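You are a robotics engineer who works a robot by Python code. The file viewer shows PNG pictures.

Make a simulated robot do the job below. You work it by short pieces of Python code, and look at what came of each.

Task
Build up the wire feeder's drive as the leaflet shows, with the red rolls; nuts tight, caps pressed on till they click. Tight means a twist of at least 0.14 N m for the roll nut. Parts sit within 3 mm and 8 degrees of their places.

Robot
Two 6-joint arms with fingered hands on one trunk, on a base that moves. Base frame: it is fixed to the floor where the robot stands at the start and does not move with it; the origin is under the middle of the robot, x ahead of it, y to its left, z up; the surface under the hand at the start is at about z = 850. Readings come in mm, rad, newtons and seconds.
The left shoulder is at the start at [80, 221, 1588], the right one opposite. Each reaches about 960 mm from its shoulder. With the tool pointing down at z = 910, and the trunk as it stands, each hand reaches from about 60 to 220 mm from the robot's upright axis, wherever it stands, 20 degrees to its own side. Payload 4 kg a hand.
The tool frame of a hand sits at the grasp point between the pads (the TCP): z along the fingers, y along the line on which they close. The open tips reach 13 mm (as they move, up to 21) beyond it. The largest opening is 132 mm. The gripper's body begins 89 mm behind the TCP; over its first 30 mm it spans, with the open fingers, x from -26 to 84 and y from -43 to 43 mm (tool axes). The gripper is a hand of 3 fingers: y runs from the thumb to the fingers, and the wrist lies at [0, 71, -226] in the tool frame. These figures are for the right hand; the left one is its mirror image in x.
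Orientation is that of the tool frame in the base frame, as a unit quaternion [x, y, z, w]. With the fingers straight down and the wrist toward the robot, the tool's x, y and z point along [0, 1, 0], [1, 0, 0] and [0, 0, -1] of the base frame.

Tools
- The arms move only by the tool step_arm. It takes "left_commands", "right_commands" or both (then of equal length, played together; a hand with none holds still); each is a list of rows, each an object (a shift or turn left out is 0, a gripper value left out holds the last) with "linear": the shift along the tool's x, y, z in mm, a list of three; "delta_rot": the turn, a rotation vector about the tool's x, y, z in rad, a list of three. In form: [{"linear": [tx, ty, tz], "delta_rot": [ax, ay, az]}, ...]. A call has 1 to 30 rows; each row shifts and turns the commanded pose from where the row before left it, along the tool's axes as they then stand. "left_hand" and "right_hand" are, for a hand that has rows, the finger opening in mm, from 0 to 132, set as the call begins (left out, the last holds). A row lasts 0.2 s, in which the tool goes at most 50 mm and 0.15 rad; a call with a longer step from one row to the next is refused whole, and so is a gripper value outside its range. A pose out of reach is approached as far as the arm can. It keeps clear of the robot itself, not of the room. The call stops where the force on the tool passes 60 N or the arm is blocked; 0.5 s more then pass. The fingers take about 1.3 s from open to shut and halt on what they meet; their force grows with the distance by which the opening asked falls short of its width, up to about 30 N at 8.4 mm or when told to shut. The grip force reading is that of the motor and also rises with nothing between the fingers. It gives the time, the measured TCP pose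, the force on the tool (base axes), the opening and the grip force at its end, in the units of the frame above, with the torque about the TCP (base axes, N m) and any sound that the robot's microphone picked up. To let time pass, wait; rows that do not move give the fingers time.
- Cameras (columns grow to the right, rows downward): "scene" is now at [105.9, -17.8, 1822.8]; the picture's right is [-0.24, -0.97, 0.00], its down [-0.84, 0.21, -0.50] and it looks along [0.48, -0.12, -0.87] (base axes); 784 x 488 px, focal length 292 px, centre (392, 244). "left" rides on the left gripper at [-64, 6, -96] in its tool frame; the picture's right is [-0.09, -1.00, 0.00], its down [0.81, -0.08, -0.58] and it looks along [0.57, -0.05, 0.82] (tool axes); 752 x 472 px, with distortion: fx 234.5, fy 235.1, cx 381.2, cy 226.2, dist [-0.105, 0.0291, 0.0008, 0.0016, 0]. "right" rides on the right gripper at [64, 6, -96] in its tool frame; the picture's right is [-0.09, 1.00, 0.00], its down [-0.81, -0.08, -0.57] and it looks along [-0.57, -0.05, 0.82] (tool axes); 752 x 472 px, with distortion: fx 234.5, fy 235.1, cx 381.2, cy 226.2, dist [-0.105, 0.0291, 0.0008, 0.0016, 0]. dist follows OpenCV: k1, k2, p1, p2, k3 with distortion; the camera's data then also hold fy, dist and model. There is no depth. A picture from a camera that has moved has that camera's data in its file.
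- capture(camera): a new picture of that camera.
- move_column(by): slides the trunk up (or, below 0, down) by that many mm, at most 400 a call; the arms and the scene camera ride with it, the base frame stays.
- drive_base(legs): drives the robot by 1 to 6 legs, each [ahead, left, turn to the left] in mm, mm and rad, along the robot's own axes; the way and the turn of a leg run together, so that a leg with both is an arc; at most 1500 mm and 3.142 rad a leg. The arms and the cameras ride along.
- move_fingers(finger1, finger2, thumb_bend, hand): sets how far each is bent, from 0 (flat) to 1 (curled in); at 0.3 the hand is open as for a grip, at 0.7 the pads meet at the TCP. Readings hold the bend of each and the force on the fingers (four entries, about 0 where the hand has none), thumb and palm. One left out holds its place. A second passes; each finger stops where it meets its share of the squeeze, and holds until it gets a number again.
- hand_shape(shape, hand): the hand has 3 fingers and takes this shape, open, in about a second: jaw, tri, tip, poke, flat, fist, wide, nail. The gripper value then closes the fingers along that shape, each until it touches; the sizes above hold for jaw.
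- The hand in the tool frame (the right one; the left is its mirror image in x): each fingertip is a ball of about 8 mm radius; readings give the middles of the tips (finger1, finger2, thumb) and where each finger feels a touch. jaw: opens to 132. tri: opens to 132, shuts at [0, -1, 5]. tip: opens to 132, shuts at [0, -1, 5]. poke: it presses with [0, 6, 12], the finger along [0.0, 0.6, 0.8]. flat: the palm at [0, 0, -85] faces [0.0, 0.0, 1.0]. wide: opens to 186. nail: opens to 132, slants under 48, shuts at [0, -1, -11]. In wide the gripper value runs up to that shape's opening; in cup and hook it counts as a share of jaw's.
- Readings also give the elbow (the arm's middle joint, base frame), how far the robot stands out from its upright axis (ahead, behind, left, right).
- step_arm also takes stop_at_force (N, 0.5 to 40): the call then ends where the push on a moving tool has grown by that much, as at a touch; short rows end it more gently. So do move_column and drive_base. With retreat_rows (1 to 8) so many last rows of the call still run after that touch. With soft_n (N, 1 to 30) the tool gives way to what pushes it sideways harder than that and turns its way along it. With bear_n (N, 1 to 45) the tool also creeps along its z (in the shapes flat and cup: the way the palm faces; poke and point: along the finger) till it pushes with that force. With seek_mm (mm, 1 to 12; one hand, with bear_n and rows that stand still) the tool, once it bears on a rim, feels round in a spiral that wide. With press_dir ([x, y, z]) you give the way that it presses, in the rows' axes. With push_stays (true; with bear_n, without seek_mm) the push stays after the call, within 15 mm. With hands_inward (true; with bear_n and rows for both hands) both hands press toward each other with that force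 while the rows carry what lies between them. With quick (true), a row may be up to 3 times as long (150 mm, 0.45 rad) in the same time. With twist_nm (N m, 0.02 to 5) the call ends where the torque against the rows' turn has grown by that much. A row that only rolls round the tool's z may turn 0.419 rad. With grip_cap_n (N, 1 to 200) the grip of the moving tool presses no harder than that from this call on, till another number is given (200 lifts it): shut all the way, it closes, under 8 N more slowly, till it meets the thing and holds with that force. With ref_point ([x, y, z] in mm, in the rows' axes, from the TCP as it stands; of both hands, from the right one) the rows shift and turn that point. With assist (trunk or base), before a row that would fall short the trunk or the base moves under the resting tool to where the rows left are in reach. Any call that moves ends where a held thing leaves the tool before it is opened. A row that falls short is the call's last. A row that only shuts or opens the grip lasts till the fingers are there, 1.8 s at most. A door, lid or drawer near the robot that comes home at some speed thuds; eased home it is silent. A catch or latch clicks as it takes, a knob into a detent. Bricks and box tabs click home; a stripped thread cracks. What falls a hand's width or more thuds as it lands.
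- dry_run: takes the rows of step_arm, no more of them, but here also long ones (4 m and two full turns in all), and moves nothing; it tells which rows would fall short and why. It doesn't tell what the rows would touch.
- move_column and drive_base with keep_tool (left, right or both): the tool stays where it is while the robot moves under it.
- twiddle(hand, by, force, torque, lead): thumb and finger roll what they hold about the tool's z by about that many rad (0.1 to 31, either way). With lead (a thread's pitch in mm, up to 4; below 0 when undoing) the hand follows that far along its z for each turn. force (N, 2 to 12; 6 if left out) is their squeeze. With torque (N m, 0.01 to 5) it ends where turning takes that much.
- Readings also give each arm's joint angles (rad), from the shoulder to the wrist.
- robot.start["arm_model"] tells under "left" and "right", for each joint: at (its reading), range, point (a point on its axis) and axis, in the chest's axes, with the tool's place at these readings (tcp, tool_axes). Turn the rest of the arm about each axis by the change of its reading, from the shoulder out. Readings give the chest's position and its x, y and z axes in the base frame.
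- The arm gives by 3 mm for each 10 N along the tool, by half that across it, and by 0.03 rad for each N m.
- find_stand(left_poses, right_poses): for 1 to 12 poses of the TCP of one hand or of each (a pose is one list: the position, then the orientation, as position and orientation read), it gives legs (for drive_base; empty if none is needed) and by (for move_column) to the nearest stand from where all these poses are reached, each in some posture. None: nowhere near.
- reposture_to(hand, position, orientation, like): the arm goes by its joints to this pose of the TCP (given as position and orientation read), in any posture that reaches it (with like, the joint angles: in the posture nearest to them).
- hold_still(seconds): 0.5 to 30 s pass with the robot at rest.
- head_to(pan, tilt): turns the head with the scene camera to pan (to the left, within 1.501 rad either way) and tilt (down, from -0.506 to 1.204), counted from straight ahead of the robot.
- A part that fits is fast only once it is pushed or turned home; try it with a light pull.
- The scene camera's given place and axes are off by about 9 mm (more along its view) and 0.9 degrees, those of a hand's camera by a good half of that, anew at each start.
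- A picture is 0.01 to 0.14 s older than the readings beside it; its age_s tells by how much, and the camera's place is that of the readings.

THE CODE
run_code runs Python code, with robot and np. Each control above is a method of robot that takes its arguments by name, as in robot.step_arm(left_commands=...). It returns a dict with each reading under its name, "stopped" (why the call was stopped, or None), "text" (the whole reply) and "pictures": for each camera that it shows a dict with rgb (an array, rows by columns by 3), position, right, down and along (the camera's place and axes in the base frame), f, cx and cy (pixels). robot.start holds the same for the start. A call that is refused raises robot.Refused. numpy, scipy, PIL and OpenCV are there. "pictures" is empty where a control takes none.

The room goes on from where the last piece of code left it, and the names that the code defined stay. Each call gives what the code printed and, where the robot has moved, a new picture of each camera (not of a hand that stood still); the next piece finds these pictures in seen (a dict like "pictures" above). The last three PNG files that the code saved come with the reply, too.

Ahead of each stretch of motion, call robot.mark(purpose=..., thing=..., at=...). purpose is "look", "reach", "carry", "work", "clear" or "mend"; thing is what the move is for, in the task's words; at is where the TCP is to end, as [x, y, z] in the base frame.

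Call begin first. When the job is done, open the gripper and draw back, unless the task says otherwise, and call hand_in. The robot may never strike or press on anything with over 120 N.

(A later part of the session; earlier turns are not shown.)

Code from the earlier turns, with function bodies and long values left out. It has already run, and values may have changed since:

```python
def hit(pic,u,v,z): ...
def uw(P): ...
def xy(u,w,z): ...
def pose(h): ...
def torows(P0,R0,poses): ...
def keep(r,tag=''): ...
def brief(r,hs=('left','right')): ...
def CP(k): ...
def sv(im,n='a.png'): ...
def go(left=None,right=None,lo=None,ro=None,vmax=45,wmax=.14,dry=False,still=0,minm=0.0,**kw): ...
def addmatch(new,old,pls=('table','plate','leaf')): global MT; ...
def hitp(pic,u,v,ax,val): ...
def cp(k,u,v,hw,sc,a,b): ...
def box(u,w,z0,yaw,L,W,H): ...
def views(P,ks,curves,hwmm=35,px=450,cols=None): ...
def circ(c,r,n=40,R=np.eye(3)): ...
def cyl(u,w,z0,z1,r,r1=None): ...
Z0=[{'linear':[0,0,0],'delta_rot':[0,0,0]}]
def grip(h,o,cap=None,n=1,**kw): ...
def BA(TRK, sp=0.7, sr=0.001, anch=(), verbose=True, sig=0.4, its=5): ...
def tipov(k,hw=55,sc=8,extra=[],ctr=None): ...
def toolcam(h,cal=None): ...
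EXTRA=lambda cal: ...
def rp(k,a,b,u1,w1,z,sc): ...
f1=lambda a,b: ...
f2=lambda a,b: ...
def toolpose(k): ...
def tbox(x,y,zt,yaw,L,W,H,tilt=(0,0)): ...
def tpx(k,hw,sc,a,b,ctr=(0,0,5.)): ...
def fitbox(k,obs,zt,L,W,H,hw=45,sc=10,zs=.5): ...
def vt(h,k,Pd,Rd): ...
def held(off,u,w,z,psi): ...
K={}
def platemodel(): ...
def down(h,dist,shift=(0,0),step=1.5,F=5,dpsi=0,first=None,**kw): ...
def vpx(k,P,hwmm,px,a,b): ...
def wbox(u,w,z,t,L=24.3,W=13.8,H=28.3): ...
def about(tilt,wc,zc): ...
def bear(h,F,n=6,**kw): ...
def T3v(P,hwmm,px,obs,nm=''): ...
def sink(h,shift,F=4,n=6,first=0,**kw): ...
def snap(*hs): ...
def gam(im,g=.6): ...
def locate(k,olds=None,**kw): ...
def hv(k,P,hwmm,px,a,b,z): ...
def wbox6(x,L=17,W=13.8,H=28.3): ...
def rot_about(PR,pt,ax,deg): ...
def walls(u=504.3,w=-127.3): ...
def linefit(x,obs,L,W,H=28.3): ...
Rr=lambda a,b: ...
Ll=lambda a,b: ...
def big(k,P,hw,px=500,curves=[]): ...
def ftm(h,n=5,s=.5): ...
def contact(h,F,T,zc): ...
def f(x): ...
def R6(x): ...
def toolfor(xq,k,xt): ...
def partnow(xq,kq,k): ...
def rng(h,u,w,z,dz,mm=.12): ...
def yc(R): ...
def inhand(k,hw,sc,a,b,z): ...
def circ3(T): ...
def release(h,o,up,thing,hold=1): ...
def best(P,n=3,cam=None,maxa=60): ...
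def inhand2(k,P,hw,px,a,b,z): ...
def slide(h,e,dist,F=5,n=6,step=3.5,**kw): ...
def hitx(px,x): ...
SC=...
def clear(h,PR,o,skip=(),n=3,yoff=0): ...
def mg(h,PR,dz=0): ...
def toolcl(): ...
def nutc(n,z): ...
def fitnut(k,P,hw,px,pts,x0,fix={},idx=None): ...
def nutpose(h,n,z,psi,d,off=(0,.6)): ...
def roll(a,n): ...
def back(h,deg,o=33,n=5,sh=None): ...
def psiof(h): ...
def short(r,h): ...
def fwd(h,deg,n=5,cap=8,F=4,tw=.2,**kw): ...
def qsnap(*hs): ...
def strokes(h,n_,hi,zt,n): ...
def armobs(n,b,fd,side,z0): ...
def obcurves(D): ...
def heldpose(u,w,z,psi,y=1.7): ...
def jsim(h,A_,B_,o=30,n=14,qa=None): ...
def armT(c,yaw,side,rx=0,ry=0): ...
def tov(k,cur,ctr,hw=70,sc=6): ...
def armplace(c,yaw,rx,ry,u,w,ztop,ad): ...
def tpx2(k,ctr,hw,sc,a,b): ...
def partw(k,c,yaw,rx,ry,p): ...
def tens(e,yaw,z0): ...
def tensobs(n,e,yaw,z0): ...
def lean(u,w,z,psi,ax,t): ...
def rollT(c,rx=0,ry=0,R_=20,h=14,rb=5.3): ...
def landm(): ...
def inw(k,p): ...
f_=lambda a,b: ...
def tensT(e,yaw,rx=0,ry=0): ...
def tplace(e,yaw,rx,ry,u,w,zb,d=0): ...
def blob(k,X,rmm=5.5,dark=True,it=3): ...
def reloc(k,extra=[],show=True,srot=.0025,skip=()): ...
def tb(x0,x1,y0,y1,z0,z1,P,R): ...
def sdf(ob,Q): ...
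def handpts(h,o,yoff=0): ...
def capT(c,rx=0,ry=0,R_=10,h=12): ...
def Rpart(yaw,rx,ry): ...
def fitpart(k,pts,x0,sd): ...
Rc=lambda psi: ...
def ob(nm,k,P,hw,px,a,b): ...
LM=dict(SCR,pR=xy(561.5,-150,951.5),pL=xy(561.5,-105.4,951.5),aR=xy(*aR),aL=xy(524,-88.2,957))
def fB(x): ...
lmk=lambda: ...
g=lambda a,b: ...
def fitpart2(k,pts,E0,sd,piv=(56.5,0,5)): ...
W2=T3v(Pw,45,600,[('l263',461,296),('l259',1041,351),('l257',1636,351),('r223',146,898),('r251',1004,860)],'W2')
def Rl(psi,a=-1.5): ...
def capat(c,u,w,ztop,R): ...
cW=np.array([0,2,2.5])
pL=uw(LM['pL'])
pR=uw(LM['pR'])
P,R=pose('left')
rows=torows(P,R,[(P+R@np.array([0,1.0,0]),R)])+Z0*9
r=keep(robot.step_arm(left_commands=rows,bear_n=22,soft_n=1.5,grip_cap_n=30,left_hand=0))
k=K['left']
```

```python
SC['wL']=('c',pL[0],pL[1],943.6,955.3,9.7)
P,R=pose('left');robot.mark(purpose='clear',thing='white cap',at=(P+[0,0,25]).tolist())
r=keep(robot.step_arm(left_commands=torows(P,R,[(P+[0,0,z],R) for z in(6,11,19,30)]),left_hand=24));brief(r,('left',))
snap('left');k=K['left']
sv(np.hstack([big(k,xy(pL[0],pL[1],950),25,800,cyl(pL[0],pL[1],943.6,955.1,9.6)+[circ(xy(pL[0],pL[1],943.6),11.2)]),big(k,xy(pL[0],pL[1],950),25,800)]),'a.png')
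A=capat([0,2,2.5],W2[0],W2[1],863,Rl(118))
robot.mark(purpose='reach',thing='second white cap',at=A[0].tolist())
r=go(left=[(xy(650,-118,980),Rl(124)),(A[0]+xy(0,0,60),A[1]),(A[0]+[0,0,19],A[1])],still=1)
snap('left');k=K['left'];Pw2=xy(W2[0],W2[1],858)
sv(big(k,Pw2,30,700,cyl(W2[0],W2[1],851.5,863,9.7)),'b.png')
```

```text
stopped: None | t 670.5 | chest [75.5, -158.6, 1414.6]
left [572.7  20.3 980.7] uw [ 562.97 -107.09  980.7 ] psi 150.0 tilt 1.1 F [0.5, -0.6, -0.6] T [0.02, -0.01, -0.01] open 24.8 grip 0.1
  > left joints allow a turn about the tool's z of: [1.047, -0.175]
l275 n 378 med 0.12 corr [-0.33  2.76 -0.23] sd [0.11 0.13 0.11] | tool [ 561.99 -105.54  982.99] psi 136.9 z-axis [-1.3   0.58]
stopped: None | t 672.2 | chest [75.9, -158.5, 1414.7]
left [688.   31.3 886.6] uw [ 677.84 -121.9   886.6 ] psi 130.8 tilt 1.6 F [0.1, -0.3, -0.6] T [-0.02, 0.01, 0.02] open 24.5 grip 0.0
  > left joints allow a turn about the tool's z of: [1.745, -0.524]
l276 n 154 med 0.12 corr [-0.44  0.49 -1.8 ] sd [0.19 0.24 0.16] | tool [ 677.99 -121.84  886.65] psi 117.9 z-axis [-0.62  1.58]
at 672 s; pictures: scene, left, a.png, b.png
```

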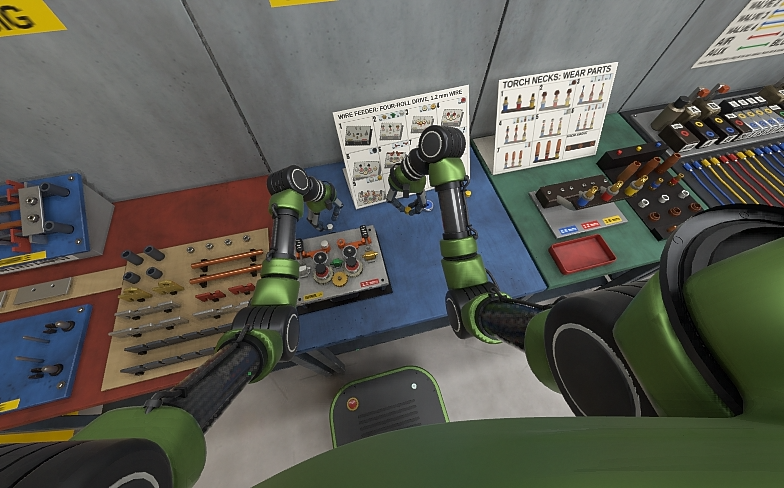

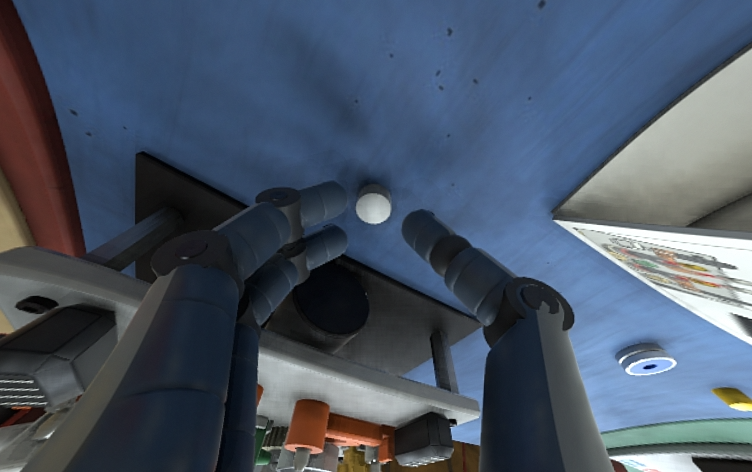

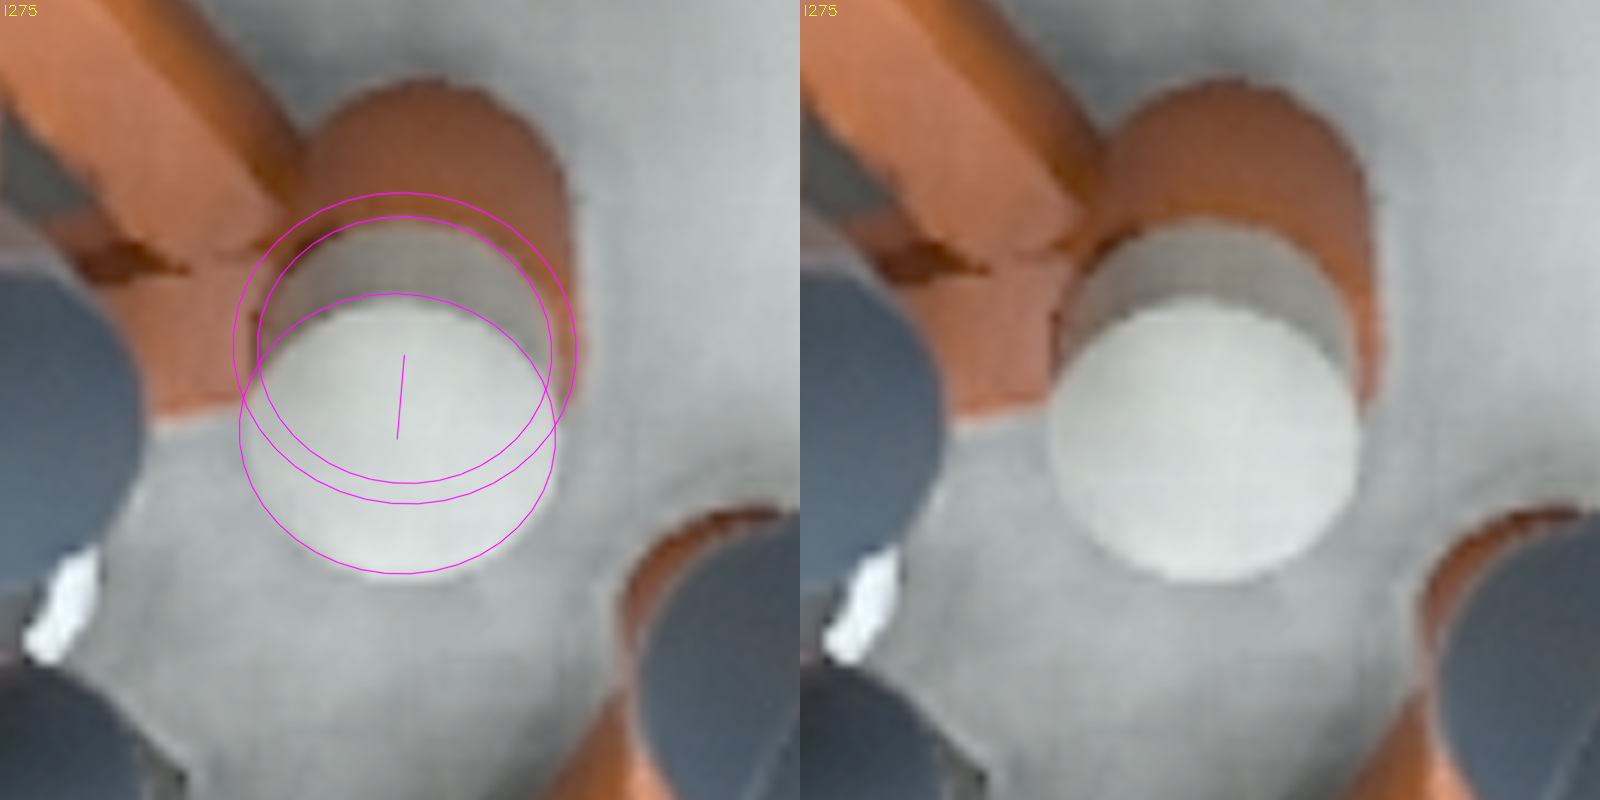

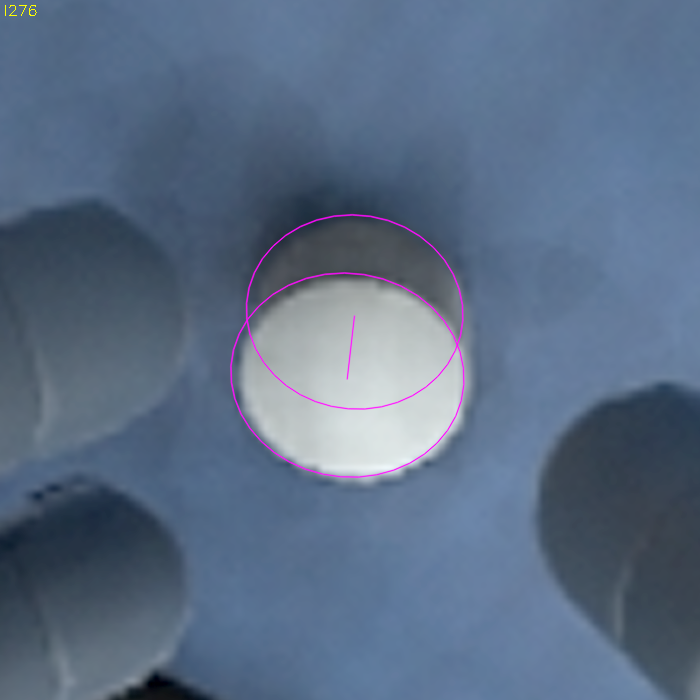

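```python
cb=hv(k,Pw2,30,700,352,380,863);print(cb)
T=vt('left',k,*capat([0,2,2.3],cb[0],cb[1],863,Rl(118)));print(uw(T[0]))
P,R=pose('left')
ps=[(T[0]+[0,0,z],T[1]) for z in(14,8,3.5,1,0,-0.6,-1.2)]
r=keep(robot.step_arm(left_commands=torows(P,R,ps),stop_at_force=1.5));brief(r,('left',));print(r['left_finger forces'],r.get('left_touch'))
r=grip('left',0,cap=15,n=1)
snap('left');k=K['left']
sv(tov(k,capT([0,2,2.5],1.5,0,9.6,11.5),[0,0,5],45,9),'b.png')
```

```text
[ 675.43 -121.97  863.  ]
[ 676.24 -123.85  865.19]
stopped: stopped in row 7 (left hand): the force on the tool changed by as much as was asked; the commanded pose now lies on the row's line, as far along as the tool got | t 674.4 | chest [76.9, -159.2, 1414.6]
left [686.4  29.2 863.8] uw [ 675.81 -123.6   863.8 ] psi 130.8 tilt 1.6 F [0.9, 0.0, 1.2] T [0.04, 0.01, 0.03] open 23.7 grip 0.0
  > left joints allow a turn about the tool's z of: [1.571, -0.524]
  > stopped in row 7 (left hand): the force on the tool changed by as much as was asked; the commanded pose now lies on the row's line, as far along as the tool got
[0.1, 0.0, 0.0, 0.0, 0.2, 0.1] None
stopped: None | t 675.6 | chest [76.9, -159.2, 1414.6]
left [686.4  29.2 863.8] uw [ 675.81 -123.6   863.8 ] psi 130.8 tilt 1.6 F [0.3, 0.6, -0.2] T [-0.04, -0.01, -0.01] open 9.6 grip 10.1
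  > left joints allow a turn about the tool's z of: [1.571, -0.524]
  tips [[-12.0, 14.9, 4.9], [12.3, 13.3, 5.0], [0.0, -11.6, 3.9]] ff [6.0, 5.0, 0.0, 0.1, 9.6, 0.0] [('left_touch', [[-6.4, 10.7, 5.6], [7.3, 9.9, 5.4], [0.7, -5.0, 4.0]]), ('right_touch', [[7.4, 7.5, 3.4], [-8.0, 9.5, 4.4], [-0.7, -7.5, 4.5]])]
l277 n 105 med 0.1 corr [ 0.04  0.51 -1.49] sd [0.18 0.23 0.19] | tool [ 674.96 -125.24  866.  ] psi 118.0 z-axis [-0.58  1.63]
at 676 s; pictures: scene, left, b.png
```

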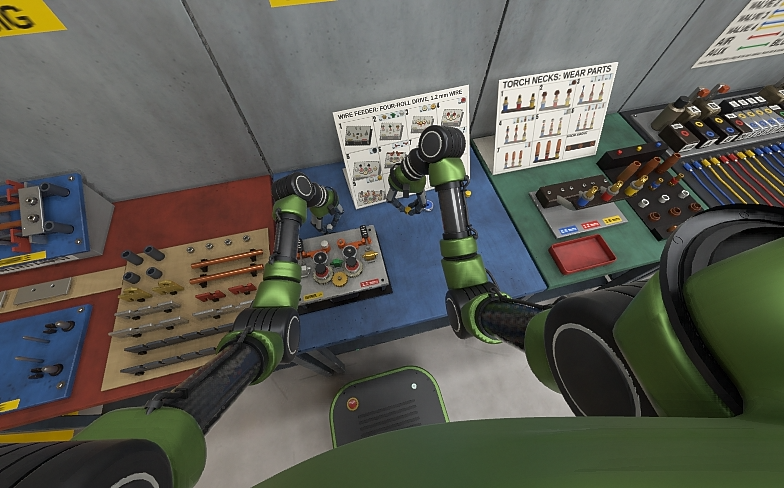

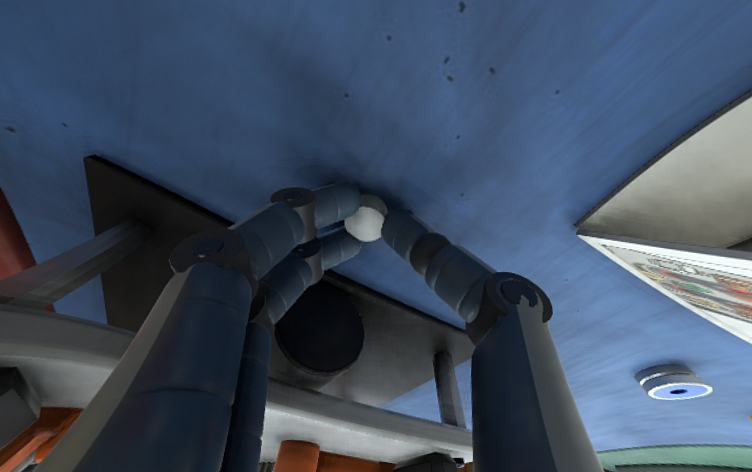

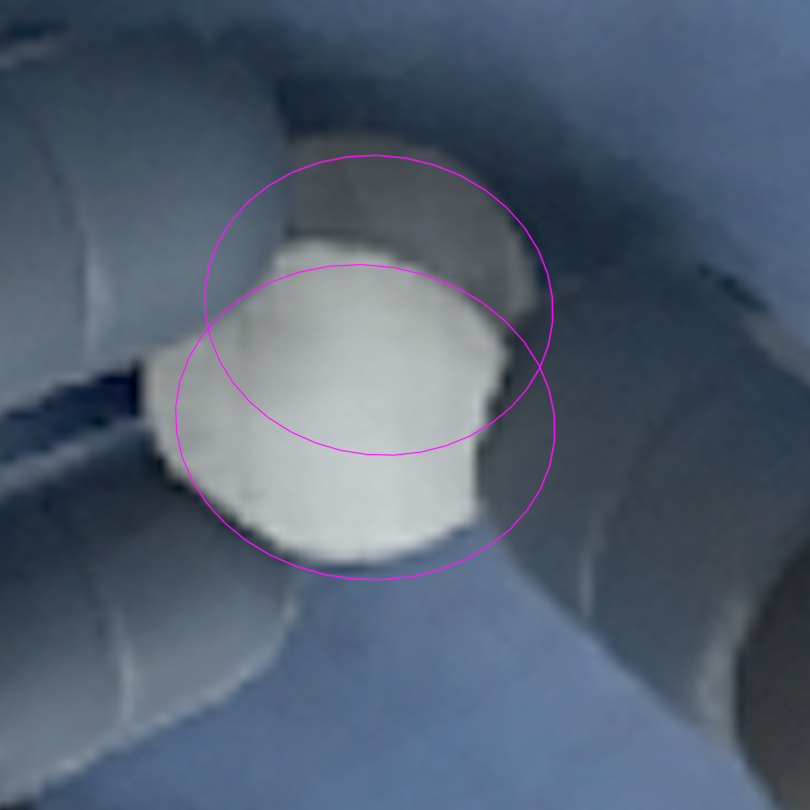

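```python
SC.pop('capW2',None);cW=hit(toolcam('left'),*tpx2(k,[0,0,5],45,9,333,401),2.8);print(cW)
H=capat(cW,pR[0],pR[1],966.5,Rl(113,-2));P,R=pose('left')
print(clear('left',(H[0]-[0,0,11],H[1]),11,n=4,skip=('pivR',),yoff=1.8))
robot.mark(purpose='carry',thing='second white cap',at=(H[0]-[0,0,11]).tolist())
way=[(P+[0,0,45],R),(xy(655,-128,975),Rl(116)),(H[0]+xy(12,3,14),H[1]),(H[0]+[0,0,7],H[1]),H]
r=go(left=way,vmax=32,still=1)
snap('left');k=K['left']
sv(tov(k,capT(cW,2.5,0,9.6,11.5),[0,0,5],45,9),'a.png')
P7_=xy(555,-140,945);sv(big(k,P7_,80,1100,lmk()+[circ(xy(pR[0],pR[1],943.6),11.2),circ(xy(pR[0],pR[1],922.3),11.2)]),'b.png');print(inw(k,cW+Rpart(0,2.5,0)@[0,0,11.5]))
```

```text
[-1.39  3.68  2.8 ]
[(3.2, 'Rboss'), (4.8, 'blackR'), (8.6, 'wL'), (12.5, 'Rst1')]
stopped: None | t 678.0 | chest [76.4, -159.3, 1414.7]
left [582.  -26.1 970.9] uw [ 561.75 -154.39  970.9 ] psi 126.0 tilt 1.8 F [0.5, -0.9, 0.5] T [0.02, -0.02, -0.03] open 9.7 grip 10.5
  > left joints allow a turn about the tool's z of: [0.698, -0.524]
l278 n 51 med 0.63 corr [ 0.72  0.6  -0.98] sd [0.34 0.45 0.53] | tool [ 562.29 -155.05  970.72] psi 113.2 z-axis [-0.88  1.52]
[ 562.1  -151.2   956.53]
at 678 s; pictures: scene, left, a.png, b.png
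```

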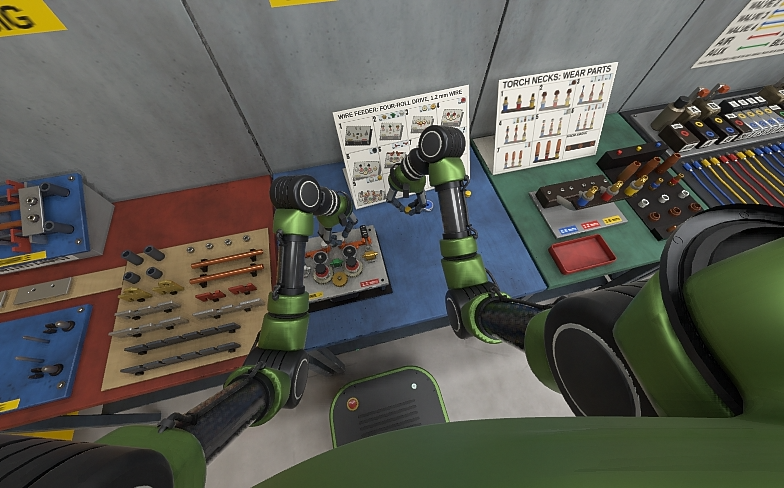

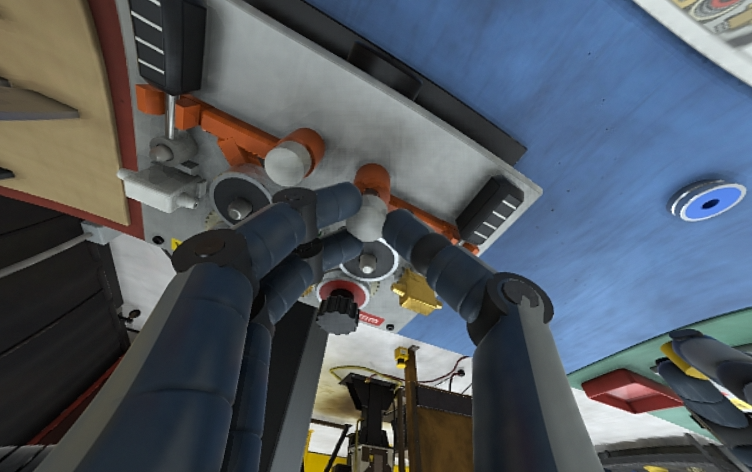

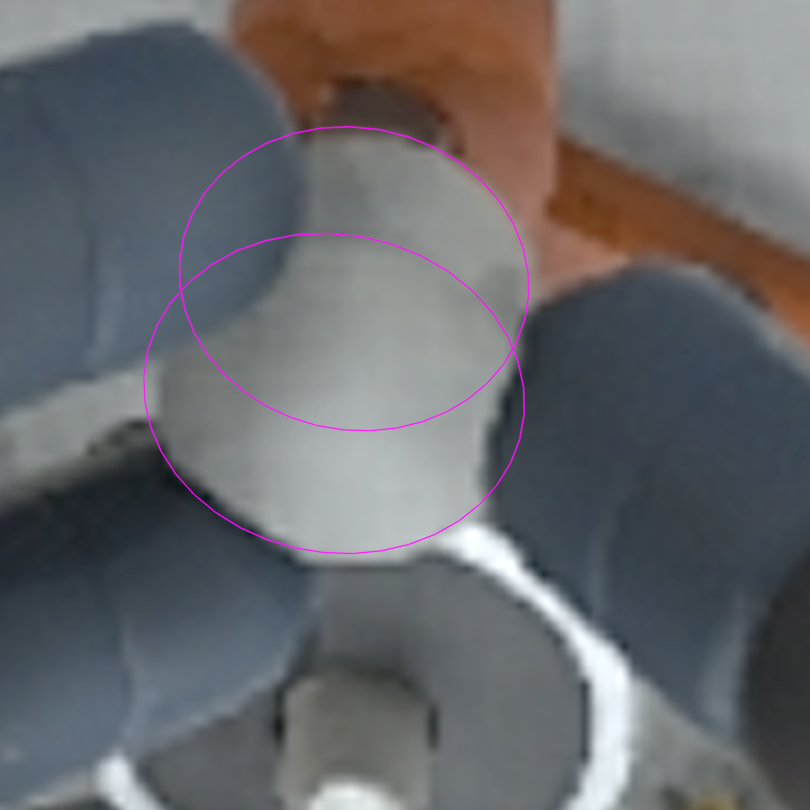

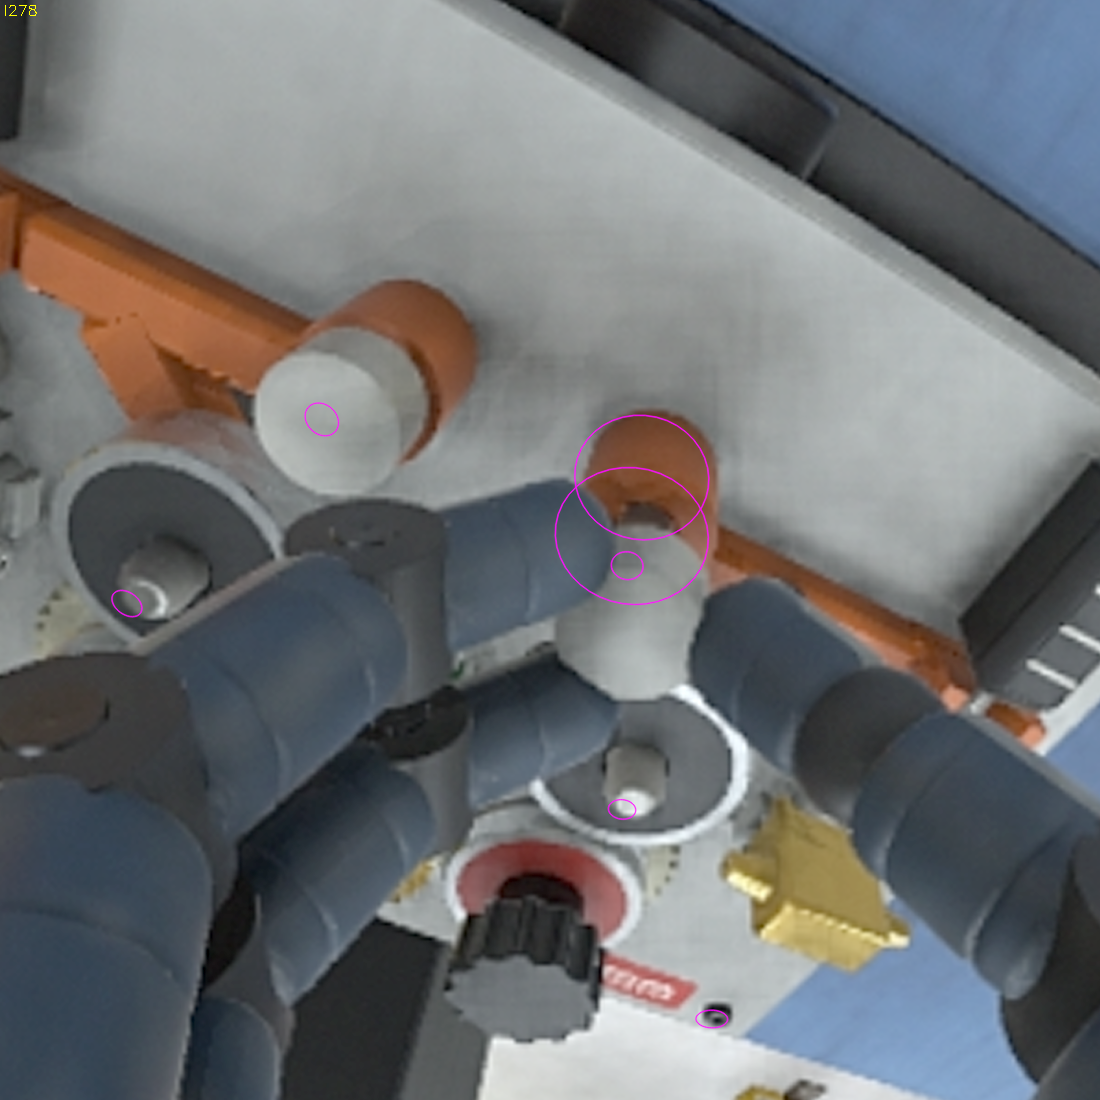

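```python
V=lambda a,b:vpx(k,P7_,80,1100,a,b)
ex=[(LM['aL'],V(146,601)),(LM['aR'],V(636,803)),(xy(pL[0],pL[1],955.6),V(328,421))]
reloc(k,ex,skip=('br','bl'))
cW=hit(toolcam('left'),*tpx2(k,[0,0,5],45,9,343,408),2.8);print(cW,inw(k,cW+Rpart(0,1.3,0)@[0,0,11.5]),pR)
sv(big(k,P7_,80,1100,lmk()+[circ(xy(pR[0],pR[1],943.6),11.2),circ(xy(pR[0],pR[1],943.6),4.6),circ(xy(pR[0],pR[1],922.3),11.2)]),'b.png')
```

```text
l278 ['fl', 'fr', 'x', 'x', 'x'] res px [-0.24 -0.11  0.57  0.05 -0.36 -1.02 -0.09 -0.18  0.19  1.08] corr [-0.84  1.97  0.33] tool [ 561.04 -153.28  972.03] psi 113.1
[-1.01  3.15  2.8 ] [ 560.61 -149.84  957.82] [ 561.74 -149.81  951.52]
at 678 s; pictures: b.png
```

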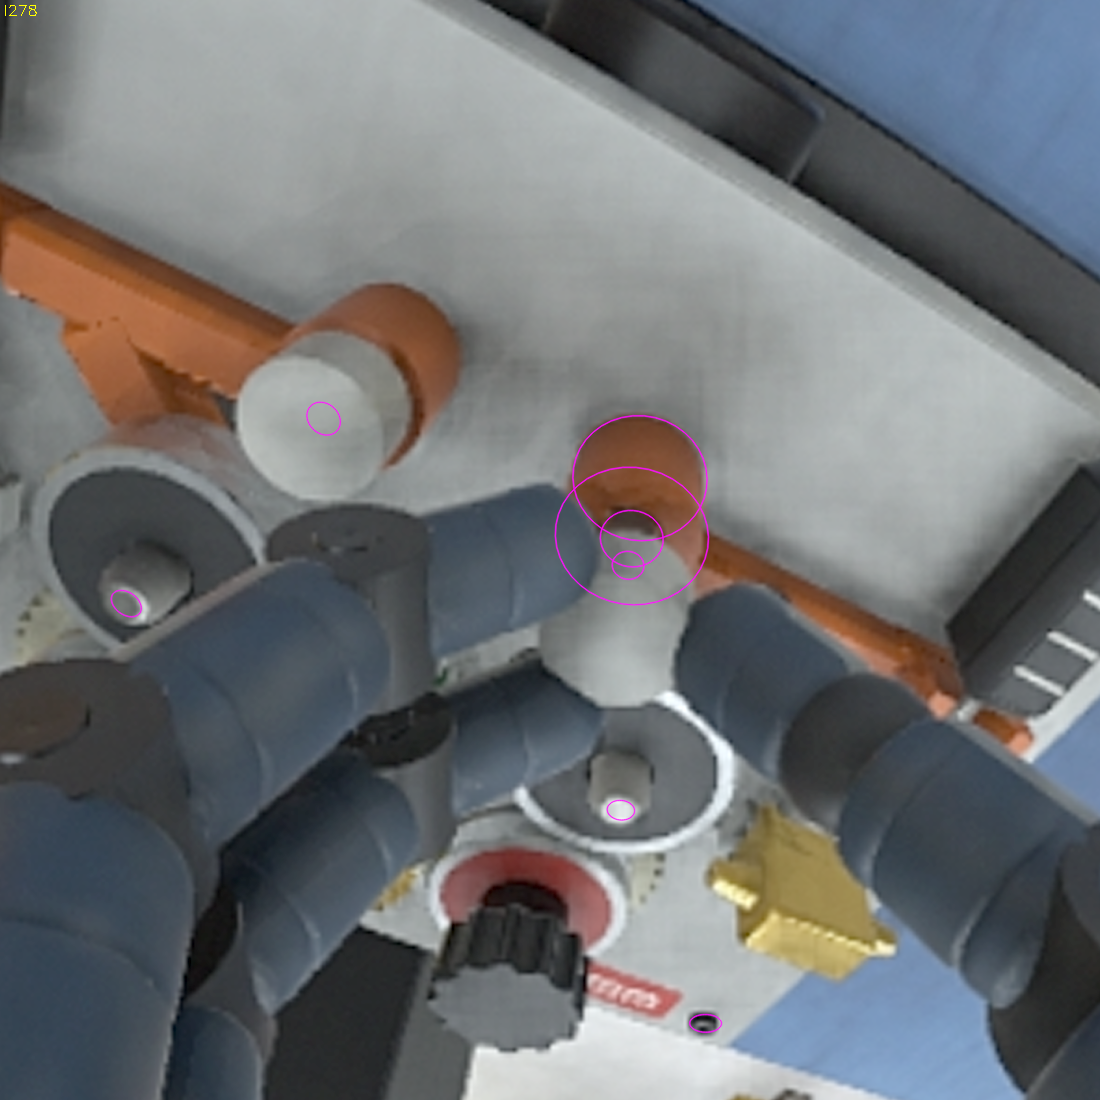

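```python
r=slide('left',(0.9,0.0),4.5,F=3.5,n=6,step=1.5)
snap('left');k=K['left'];print(inw(k,cW+Rpart(0,1.3,0)@[0,0,11.5]),r.get('left_touch'))
sv(np.hstack([big(k,xy(pR[0],pR[1],950),25,800,cyl(pR[0],pR[1],945.3,956.8,9.6)+[circ(xy(pR[0],pR[1],943.6),11.2)]),big(k,xy(pR[0],pR[1],950),25,800)]),'a.png')
```

```text
stopped: None | t 680.6 | chest [75.8, -158.6, 1414.3]
left [583.2 -25.9 956.5] uw [ 562.97 -154.46  956.5 ] psi 126.0 tilt 1.8 F [0.0, 0.5, 3.5] T [0.06, 0.02, -0.02] open 10.4 grip 14.6
  > left joints allow a turn about the tool's z of: [0.873, -0.524]
  sank 14.399999999999977 ff [11.3, 8.8, 0.1, 0.1, 15.0, 0.0]
l279 n 45 med 0.22 corr [ 1.59  2.1  -0.36] sd [0.22 0.21 0.33] | tool [ 563.58 -154.49  959.26] psi 113.1 z-axis [-0.73  1.6 ]
[ 563.19 -151.04  945.05] [[-7.2, 11.2, 5.5], [7.1, 10.9, 4.5], [0.3, -4.8, 3.0]]
at 681 s; pictures: scene, left, a.png
```

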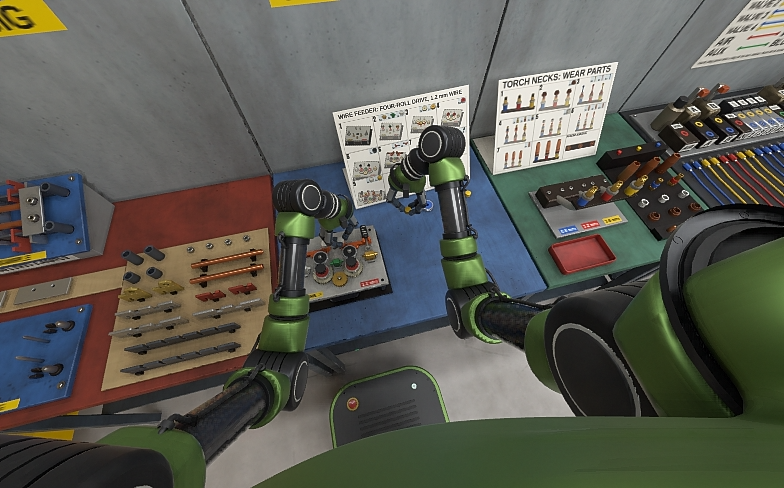

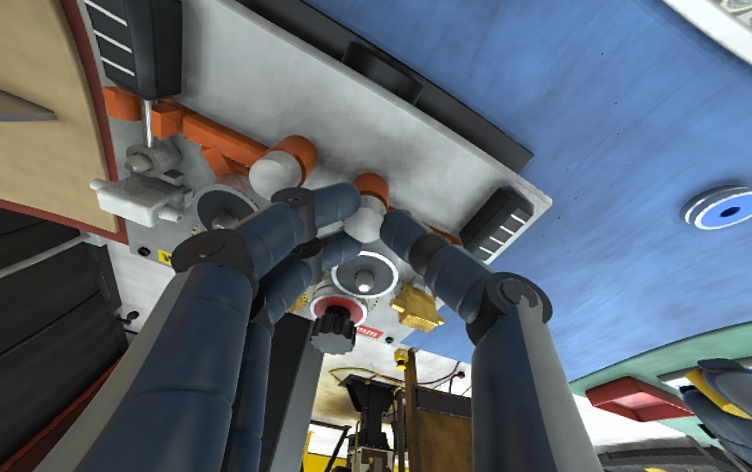

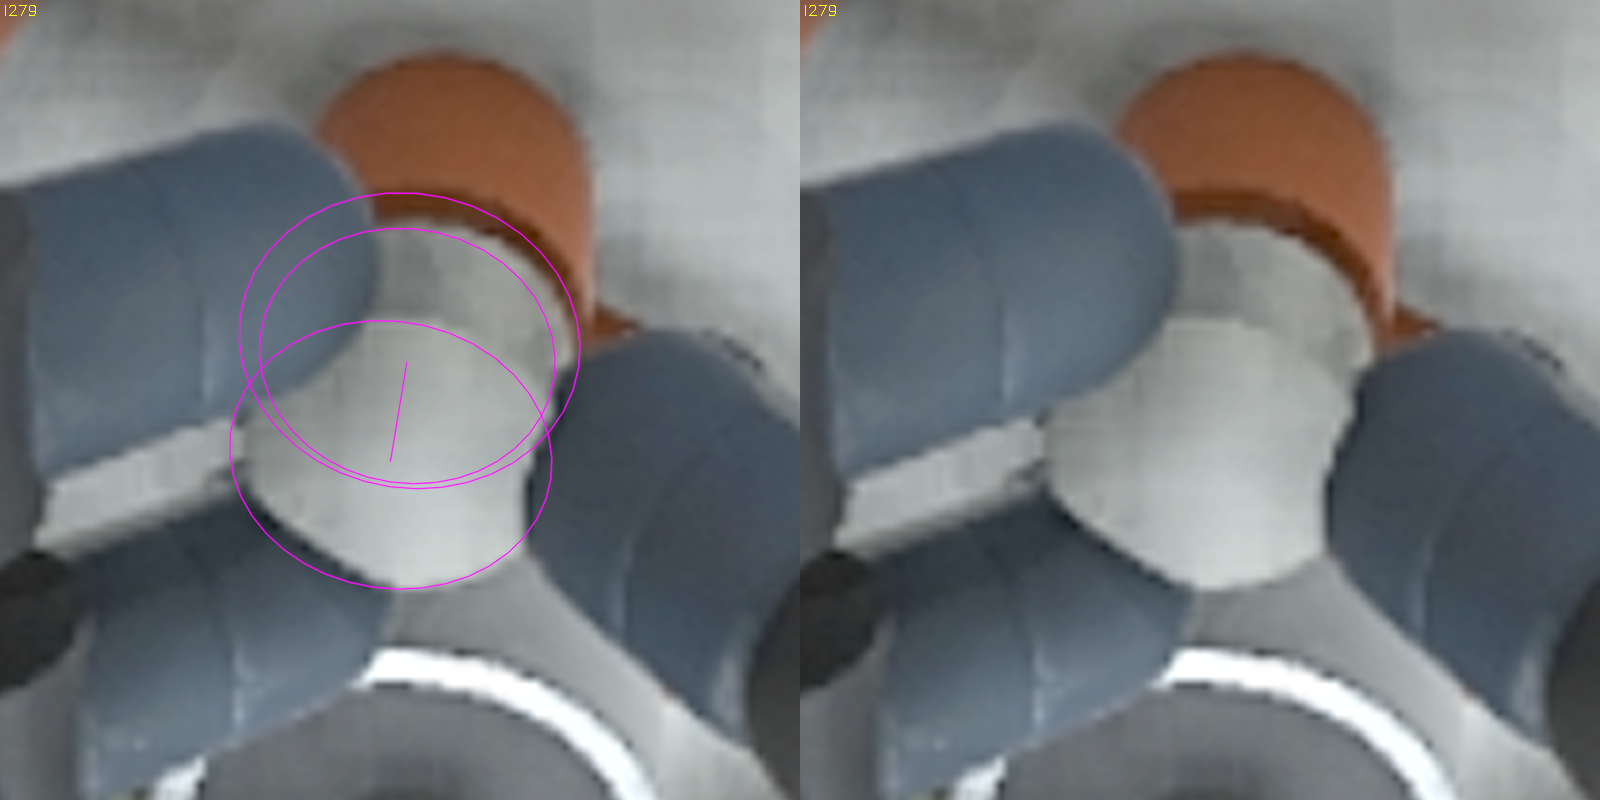

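```python
def presscap(h,c,thing,F=22,n=10):
    P,R=pose(h);robot.mark(purpose='work',thing=thing,at=(P+[0,0,6]).tolist())
    sh=R@np.array([c[0],c[1]-4,0]);sh[2]=0;up=14.5-c[2]+1.2
    ps=[(P,R)]*4+[(P+[0,0,4],R),(P+sh*.5+[0,0,up-3],R),(P+sh+[0,0,up],R)]
    r=keep(robot.step_arm(**{h+'_commands':torows(P,R,ps),h+'_hand':20}));brief(r,(h,));print('  rose',pose(h)[0][2]-P[2],r[h+'_finger forces']);return r
r=presscap('left',[-1,3.15,2.3],'second white cap')
snap('left');k=K['left']
sv(tov(k,capT([0,4,14.5],1.5,0,9.6,11.5),[0,0,5],45,9),'a.png')
```

```text
stopped: None | t 683.4 | chest [76.3, -158.4, 1414.3]
left [583.6 -25.7 969.5] uw [ 563.4  -154.36  969.5 ] psi 126.0 tilt 1.8 F [0.9, -0.9, -0.7] T [-0.01, 0.02, 0.03] open 20.7 grip 0.0
  > left joints allow a turn about the tool's z of: [0.698, -0.524]
  > heard: snap
  rose 13.0 [0.0, 0.0, 0.0, 0.0, 0.0, 0.0]
l280 n 55 med 0.21 corr [1.31 1.18 0.51] sd [0.2  0.24 0.33] | tool [ 564.19 -153.45  971.21] psi 113.2 z-axis [-0.88  1.52]
at 683 s; pictures: scene, left, a.png
```

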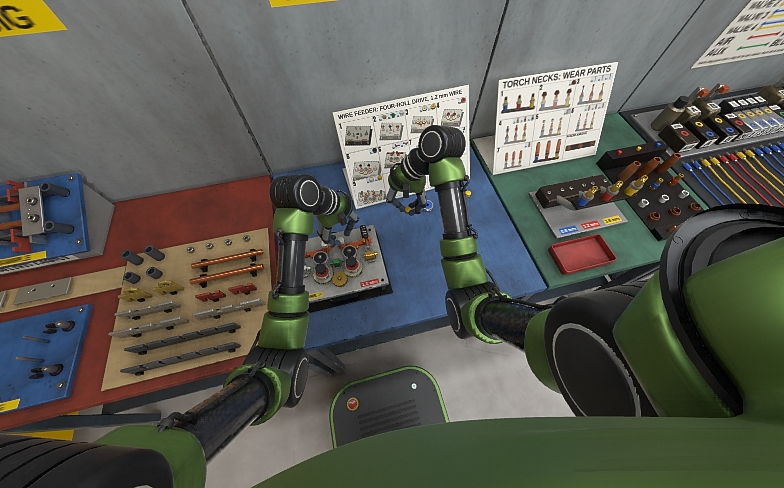

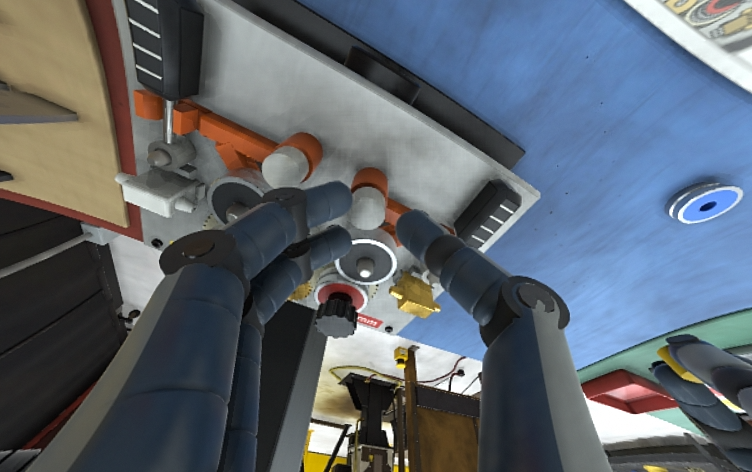

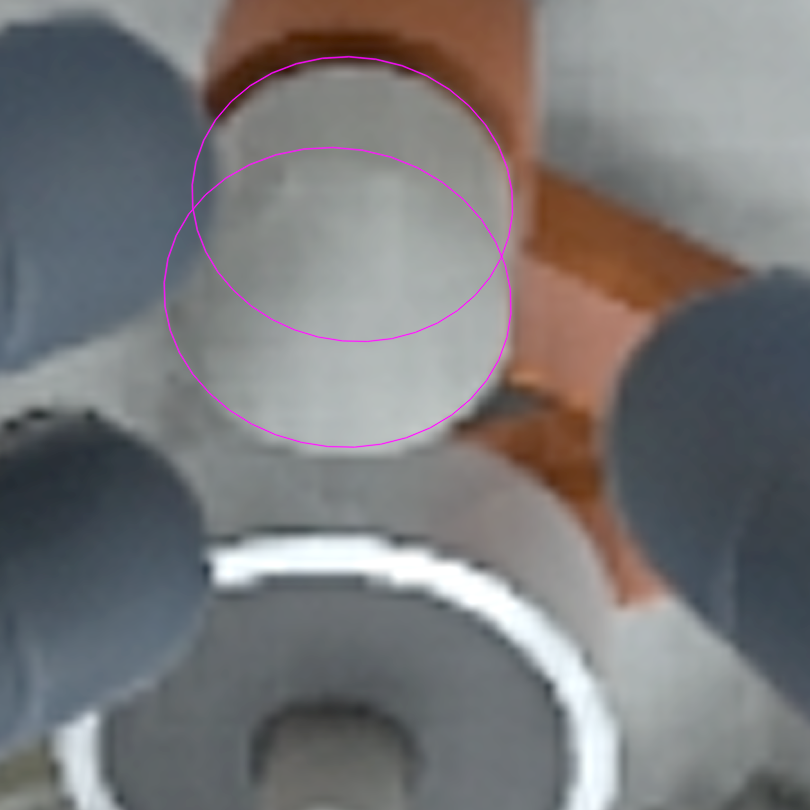

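```python
ex=[(LM['aR'],np.array([365.5,270.5]))]
sv(big(k,P7_,80,1100,lmk()),'b.png')
def capv(k,p,zb,hw=20,px=600): return big(k,xy(p[0],p[1],950),hw,px,cyl(p[0],p[1],zb,zb+11.5,9.6)[:2]+[circ(xy(p[0],p[1],943.6),11.2)])
sv(np.vstack([np.hstack([capv('l279',pR,944.2),capv(k,pR,944.2),capv(k,pL,944.2)]),np.hstack([big(k_,xy(p[0],p[1],950),20,600) for k_,p in(('l279',pR),(k,pR),(k,pL))])]),'a.png')
```

```text
at 683 s; pictures: b.png, a.png
```

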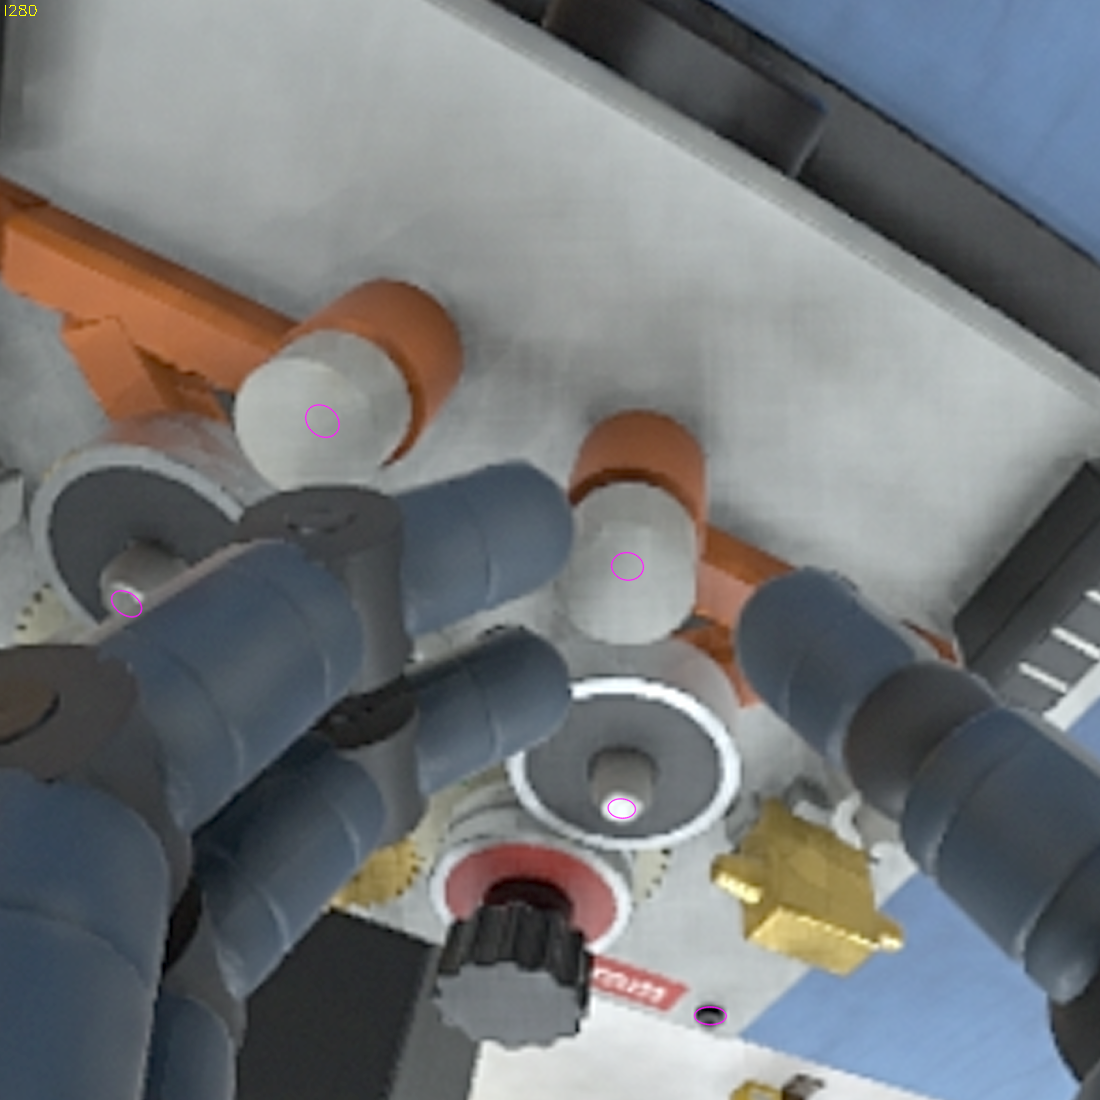

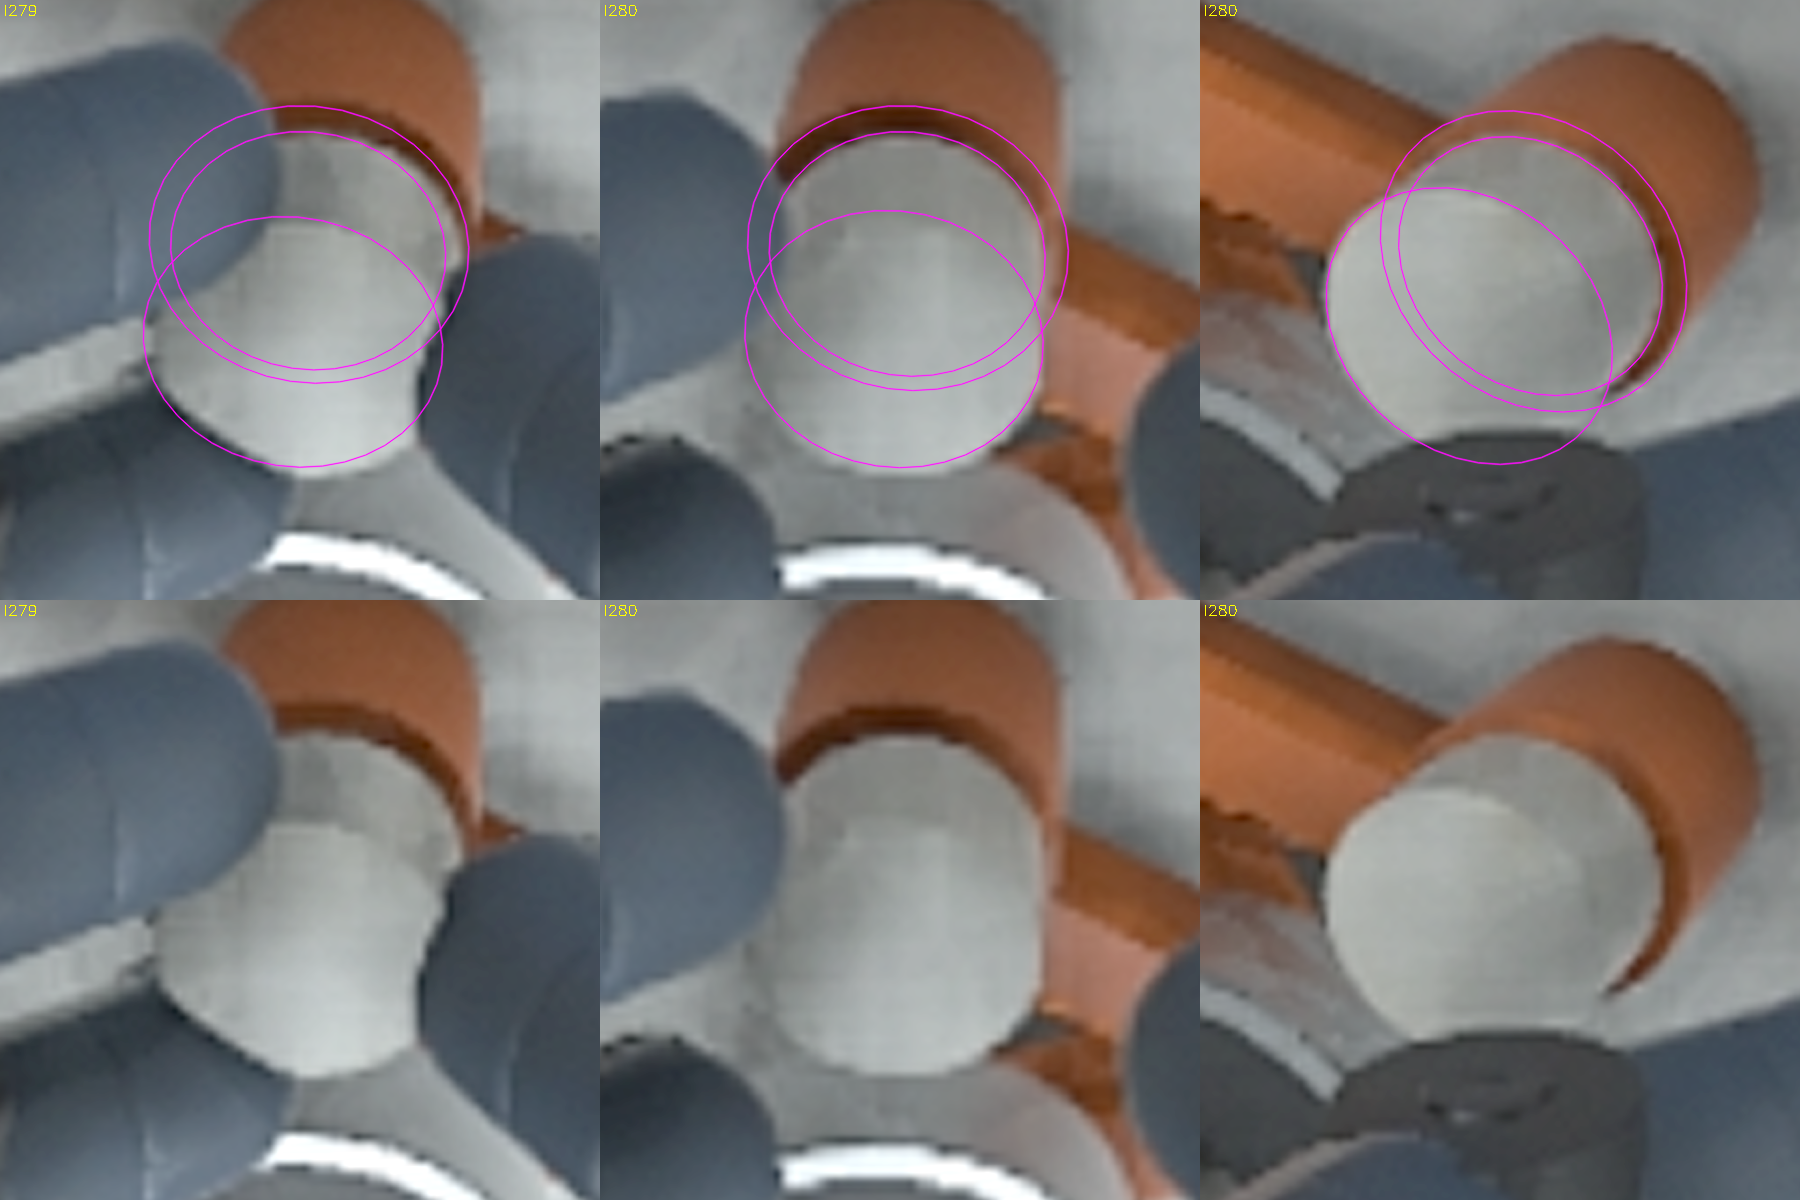

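```python
P,R=pose('left')
r=keep(robot.step_arm(left_commands=Z0*12,bear_n=22,soft_n=1.5,grip_cap_n=30,left_hand=0));brief(r,('left',));print(P[2]-pose('left')[0][2],r['left_fingertips'],r['left_finger forces'],r.get('left_touch'),r['left_mean force'])
snap('left');k=K['left']
sv(np.hstack([capv(k,pR,944.2),big(k,xy(pR[0],pR[1],950),20,600)]),'a.png')
```

```text
stopped: None | t 686.5 | chest [73.6, -158.1, 1414.4]
left [582.7 -24.5 967.9] uw [ 562.79 -152.99  967.9 ] psi 126.0 tilt 2.4 F [1.3, -0.1, 21.8] T [0.11, 0.03, 0.0] open 3.8 grip 30.1
  > left joints allow a turn about the tool's z of: [0.698, -0.524]
1.6000000000000227 [[-11.8, 10.0, 5.3], [11.8, 10.6, 5.0], [-0.3, -5.5, 2.0]] [19.2, 19.0, 0.0, 0.0, 30.4, 0.1] [[-7.1, 8.2, 13.7], [7.1, 10.0, 13.7], [-1.1, -5.4, 11.7]] [-1.2, 1.06, 18.94]
l281 n 44 med 0.43 corr [ 1.75  0.78 -0.5 ] sd [0.37 0.28 0.34] | tool [ 564.66 -153.66  969.25] psi 113.2 z-axis [-0.86  2.42]
at 687 s; pictures: scene, left, a.png
```

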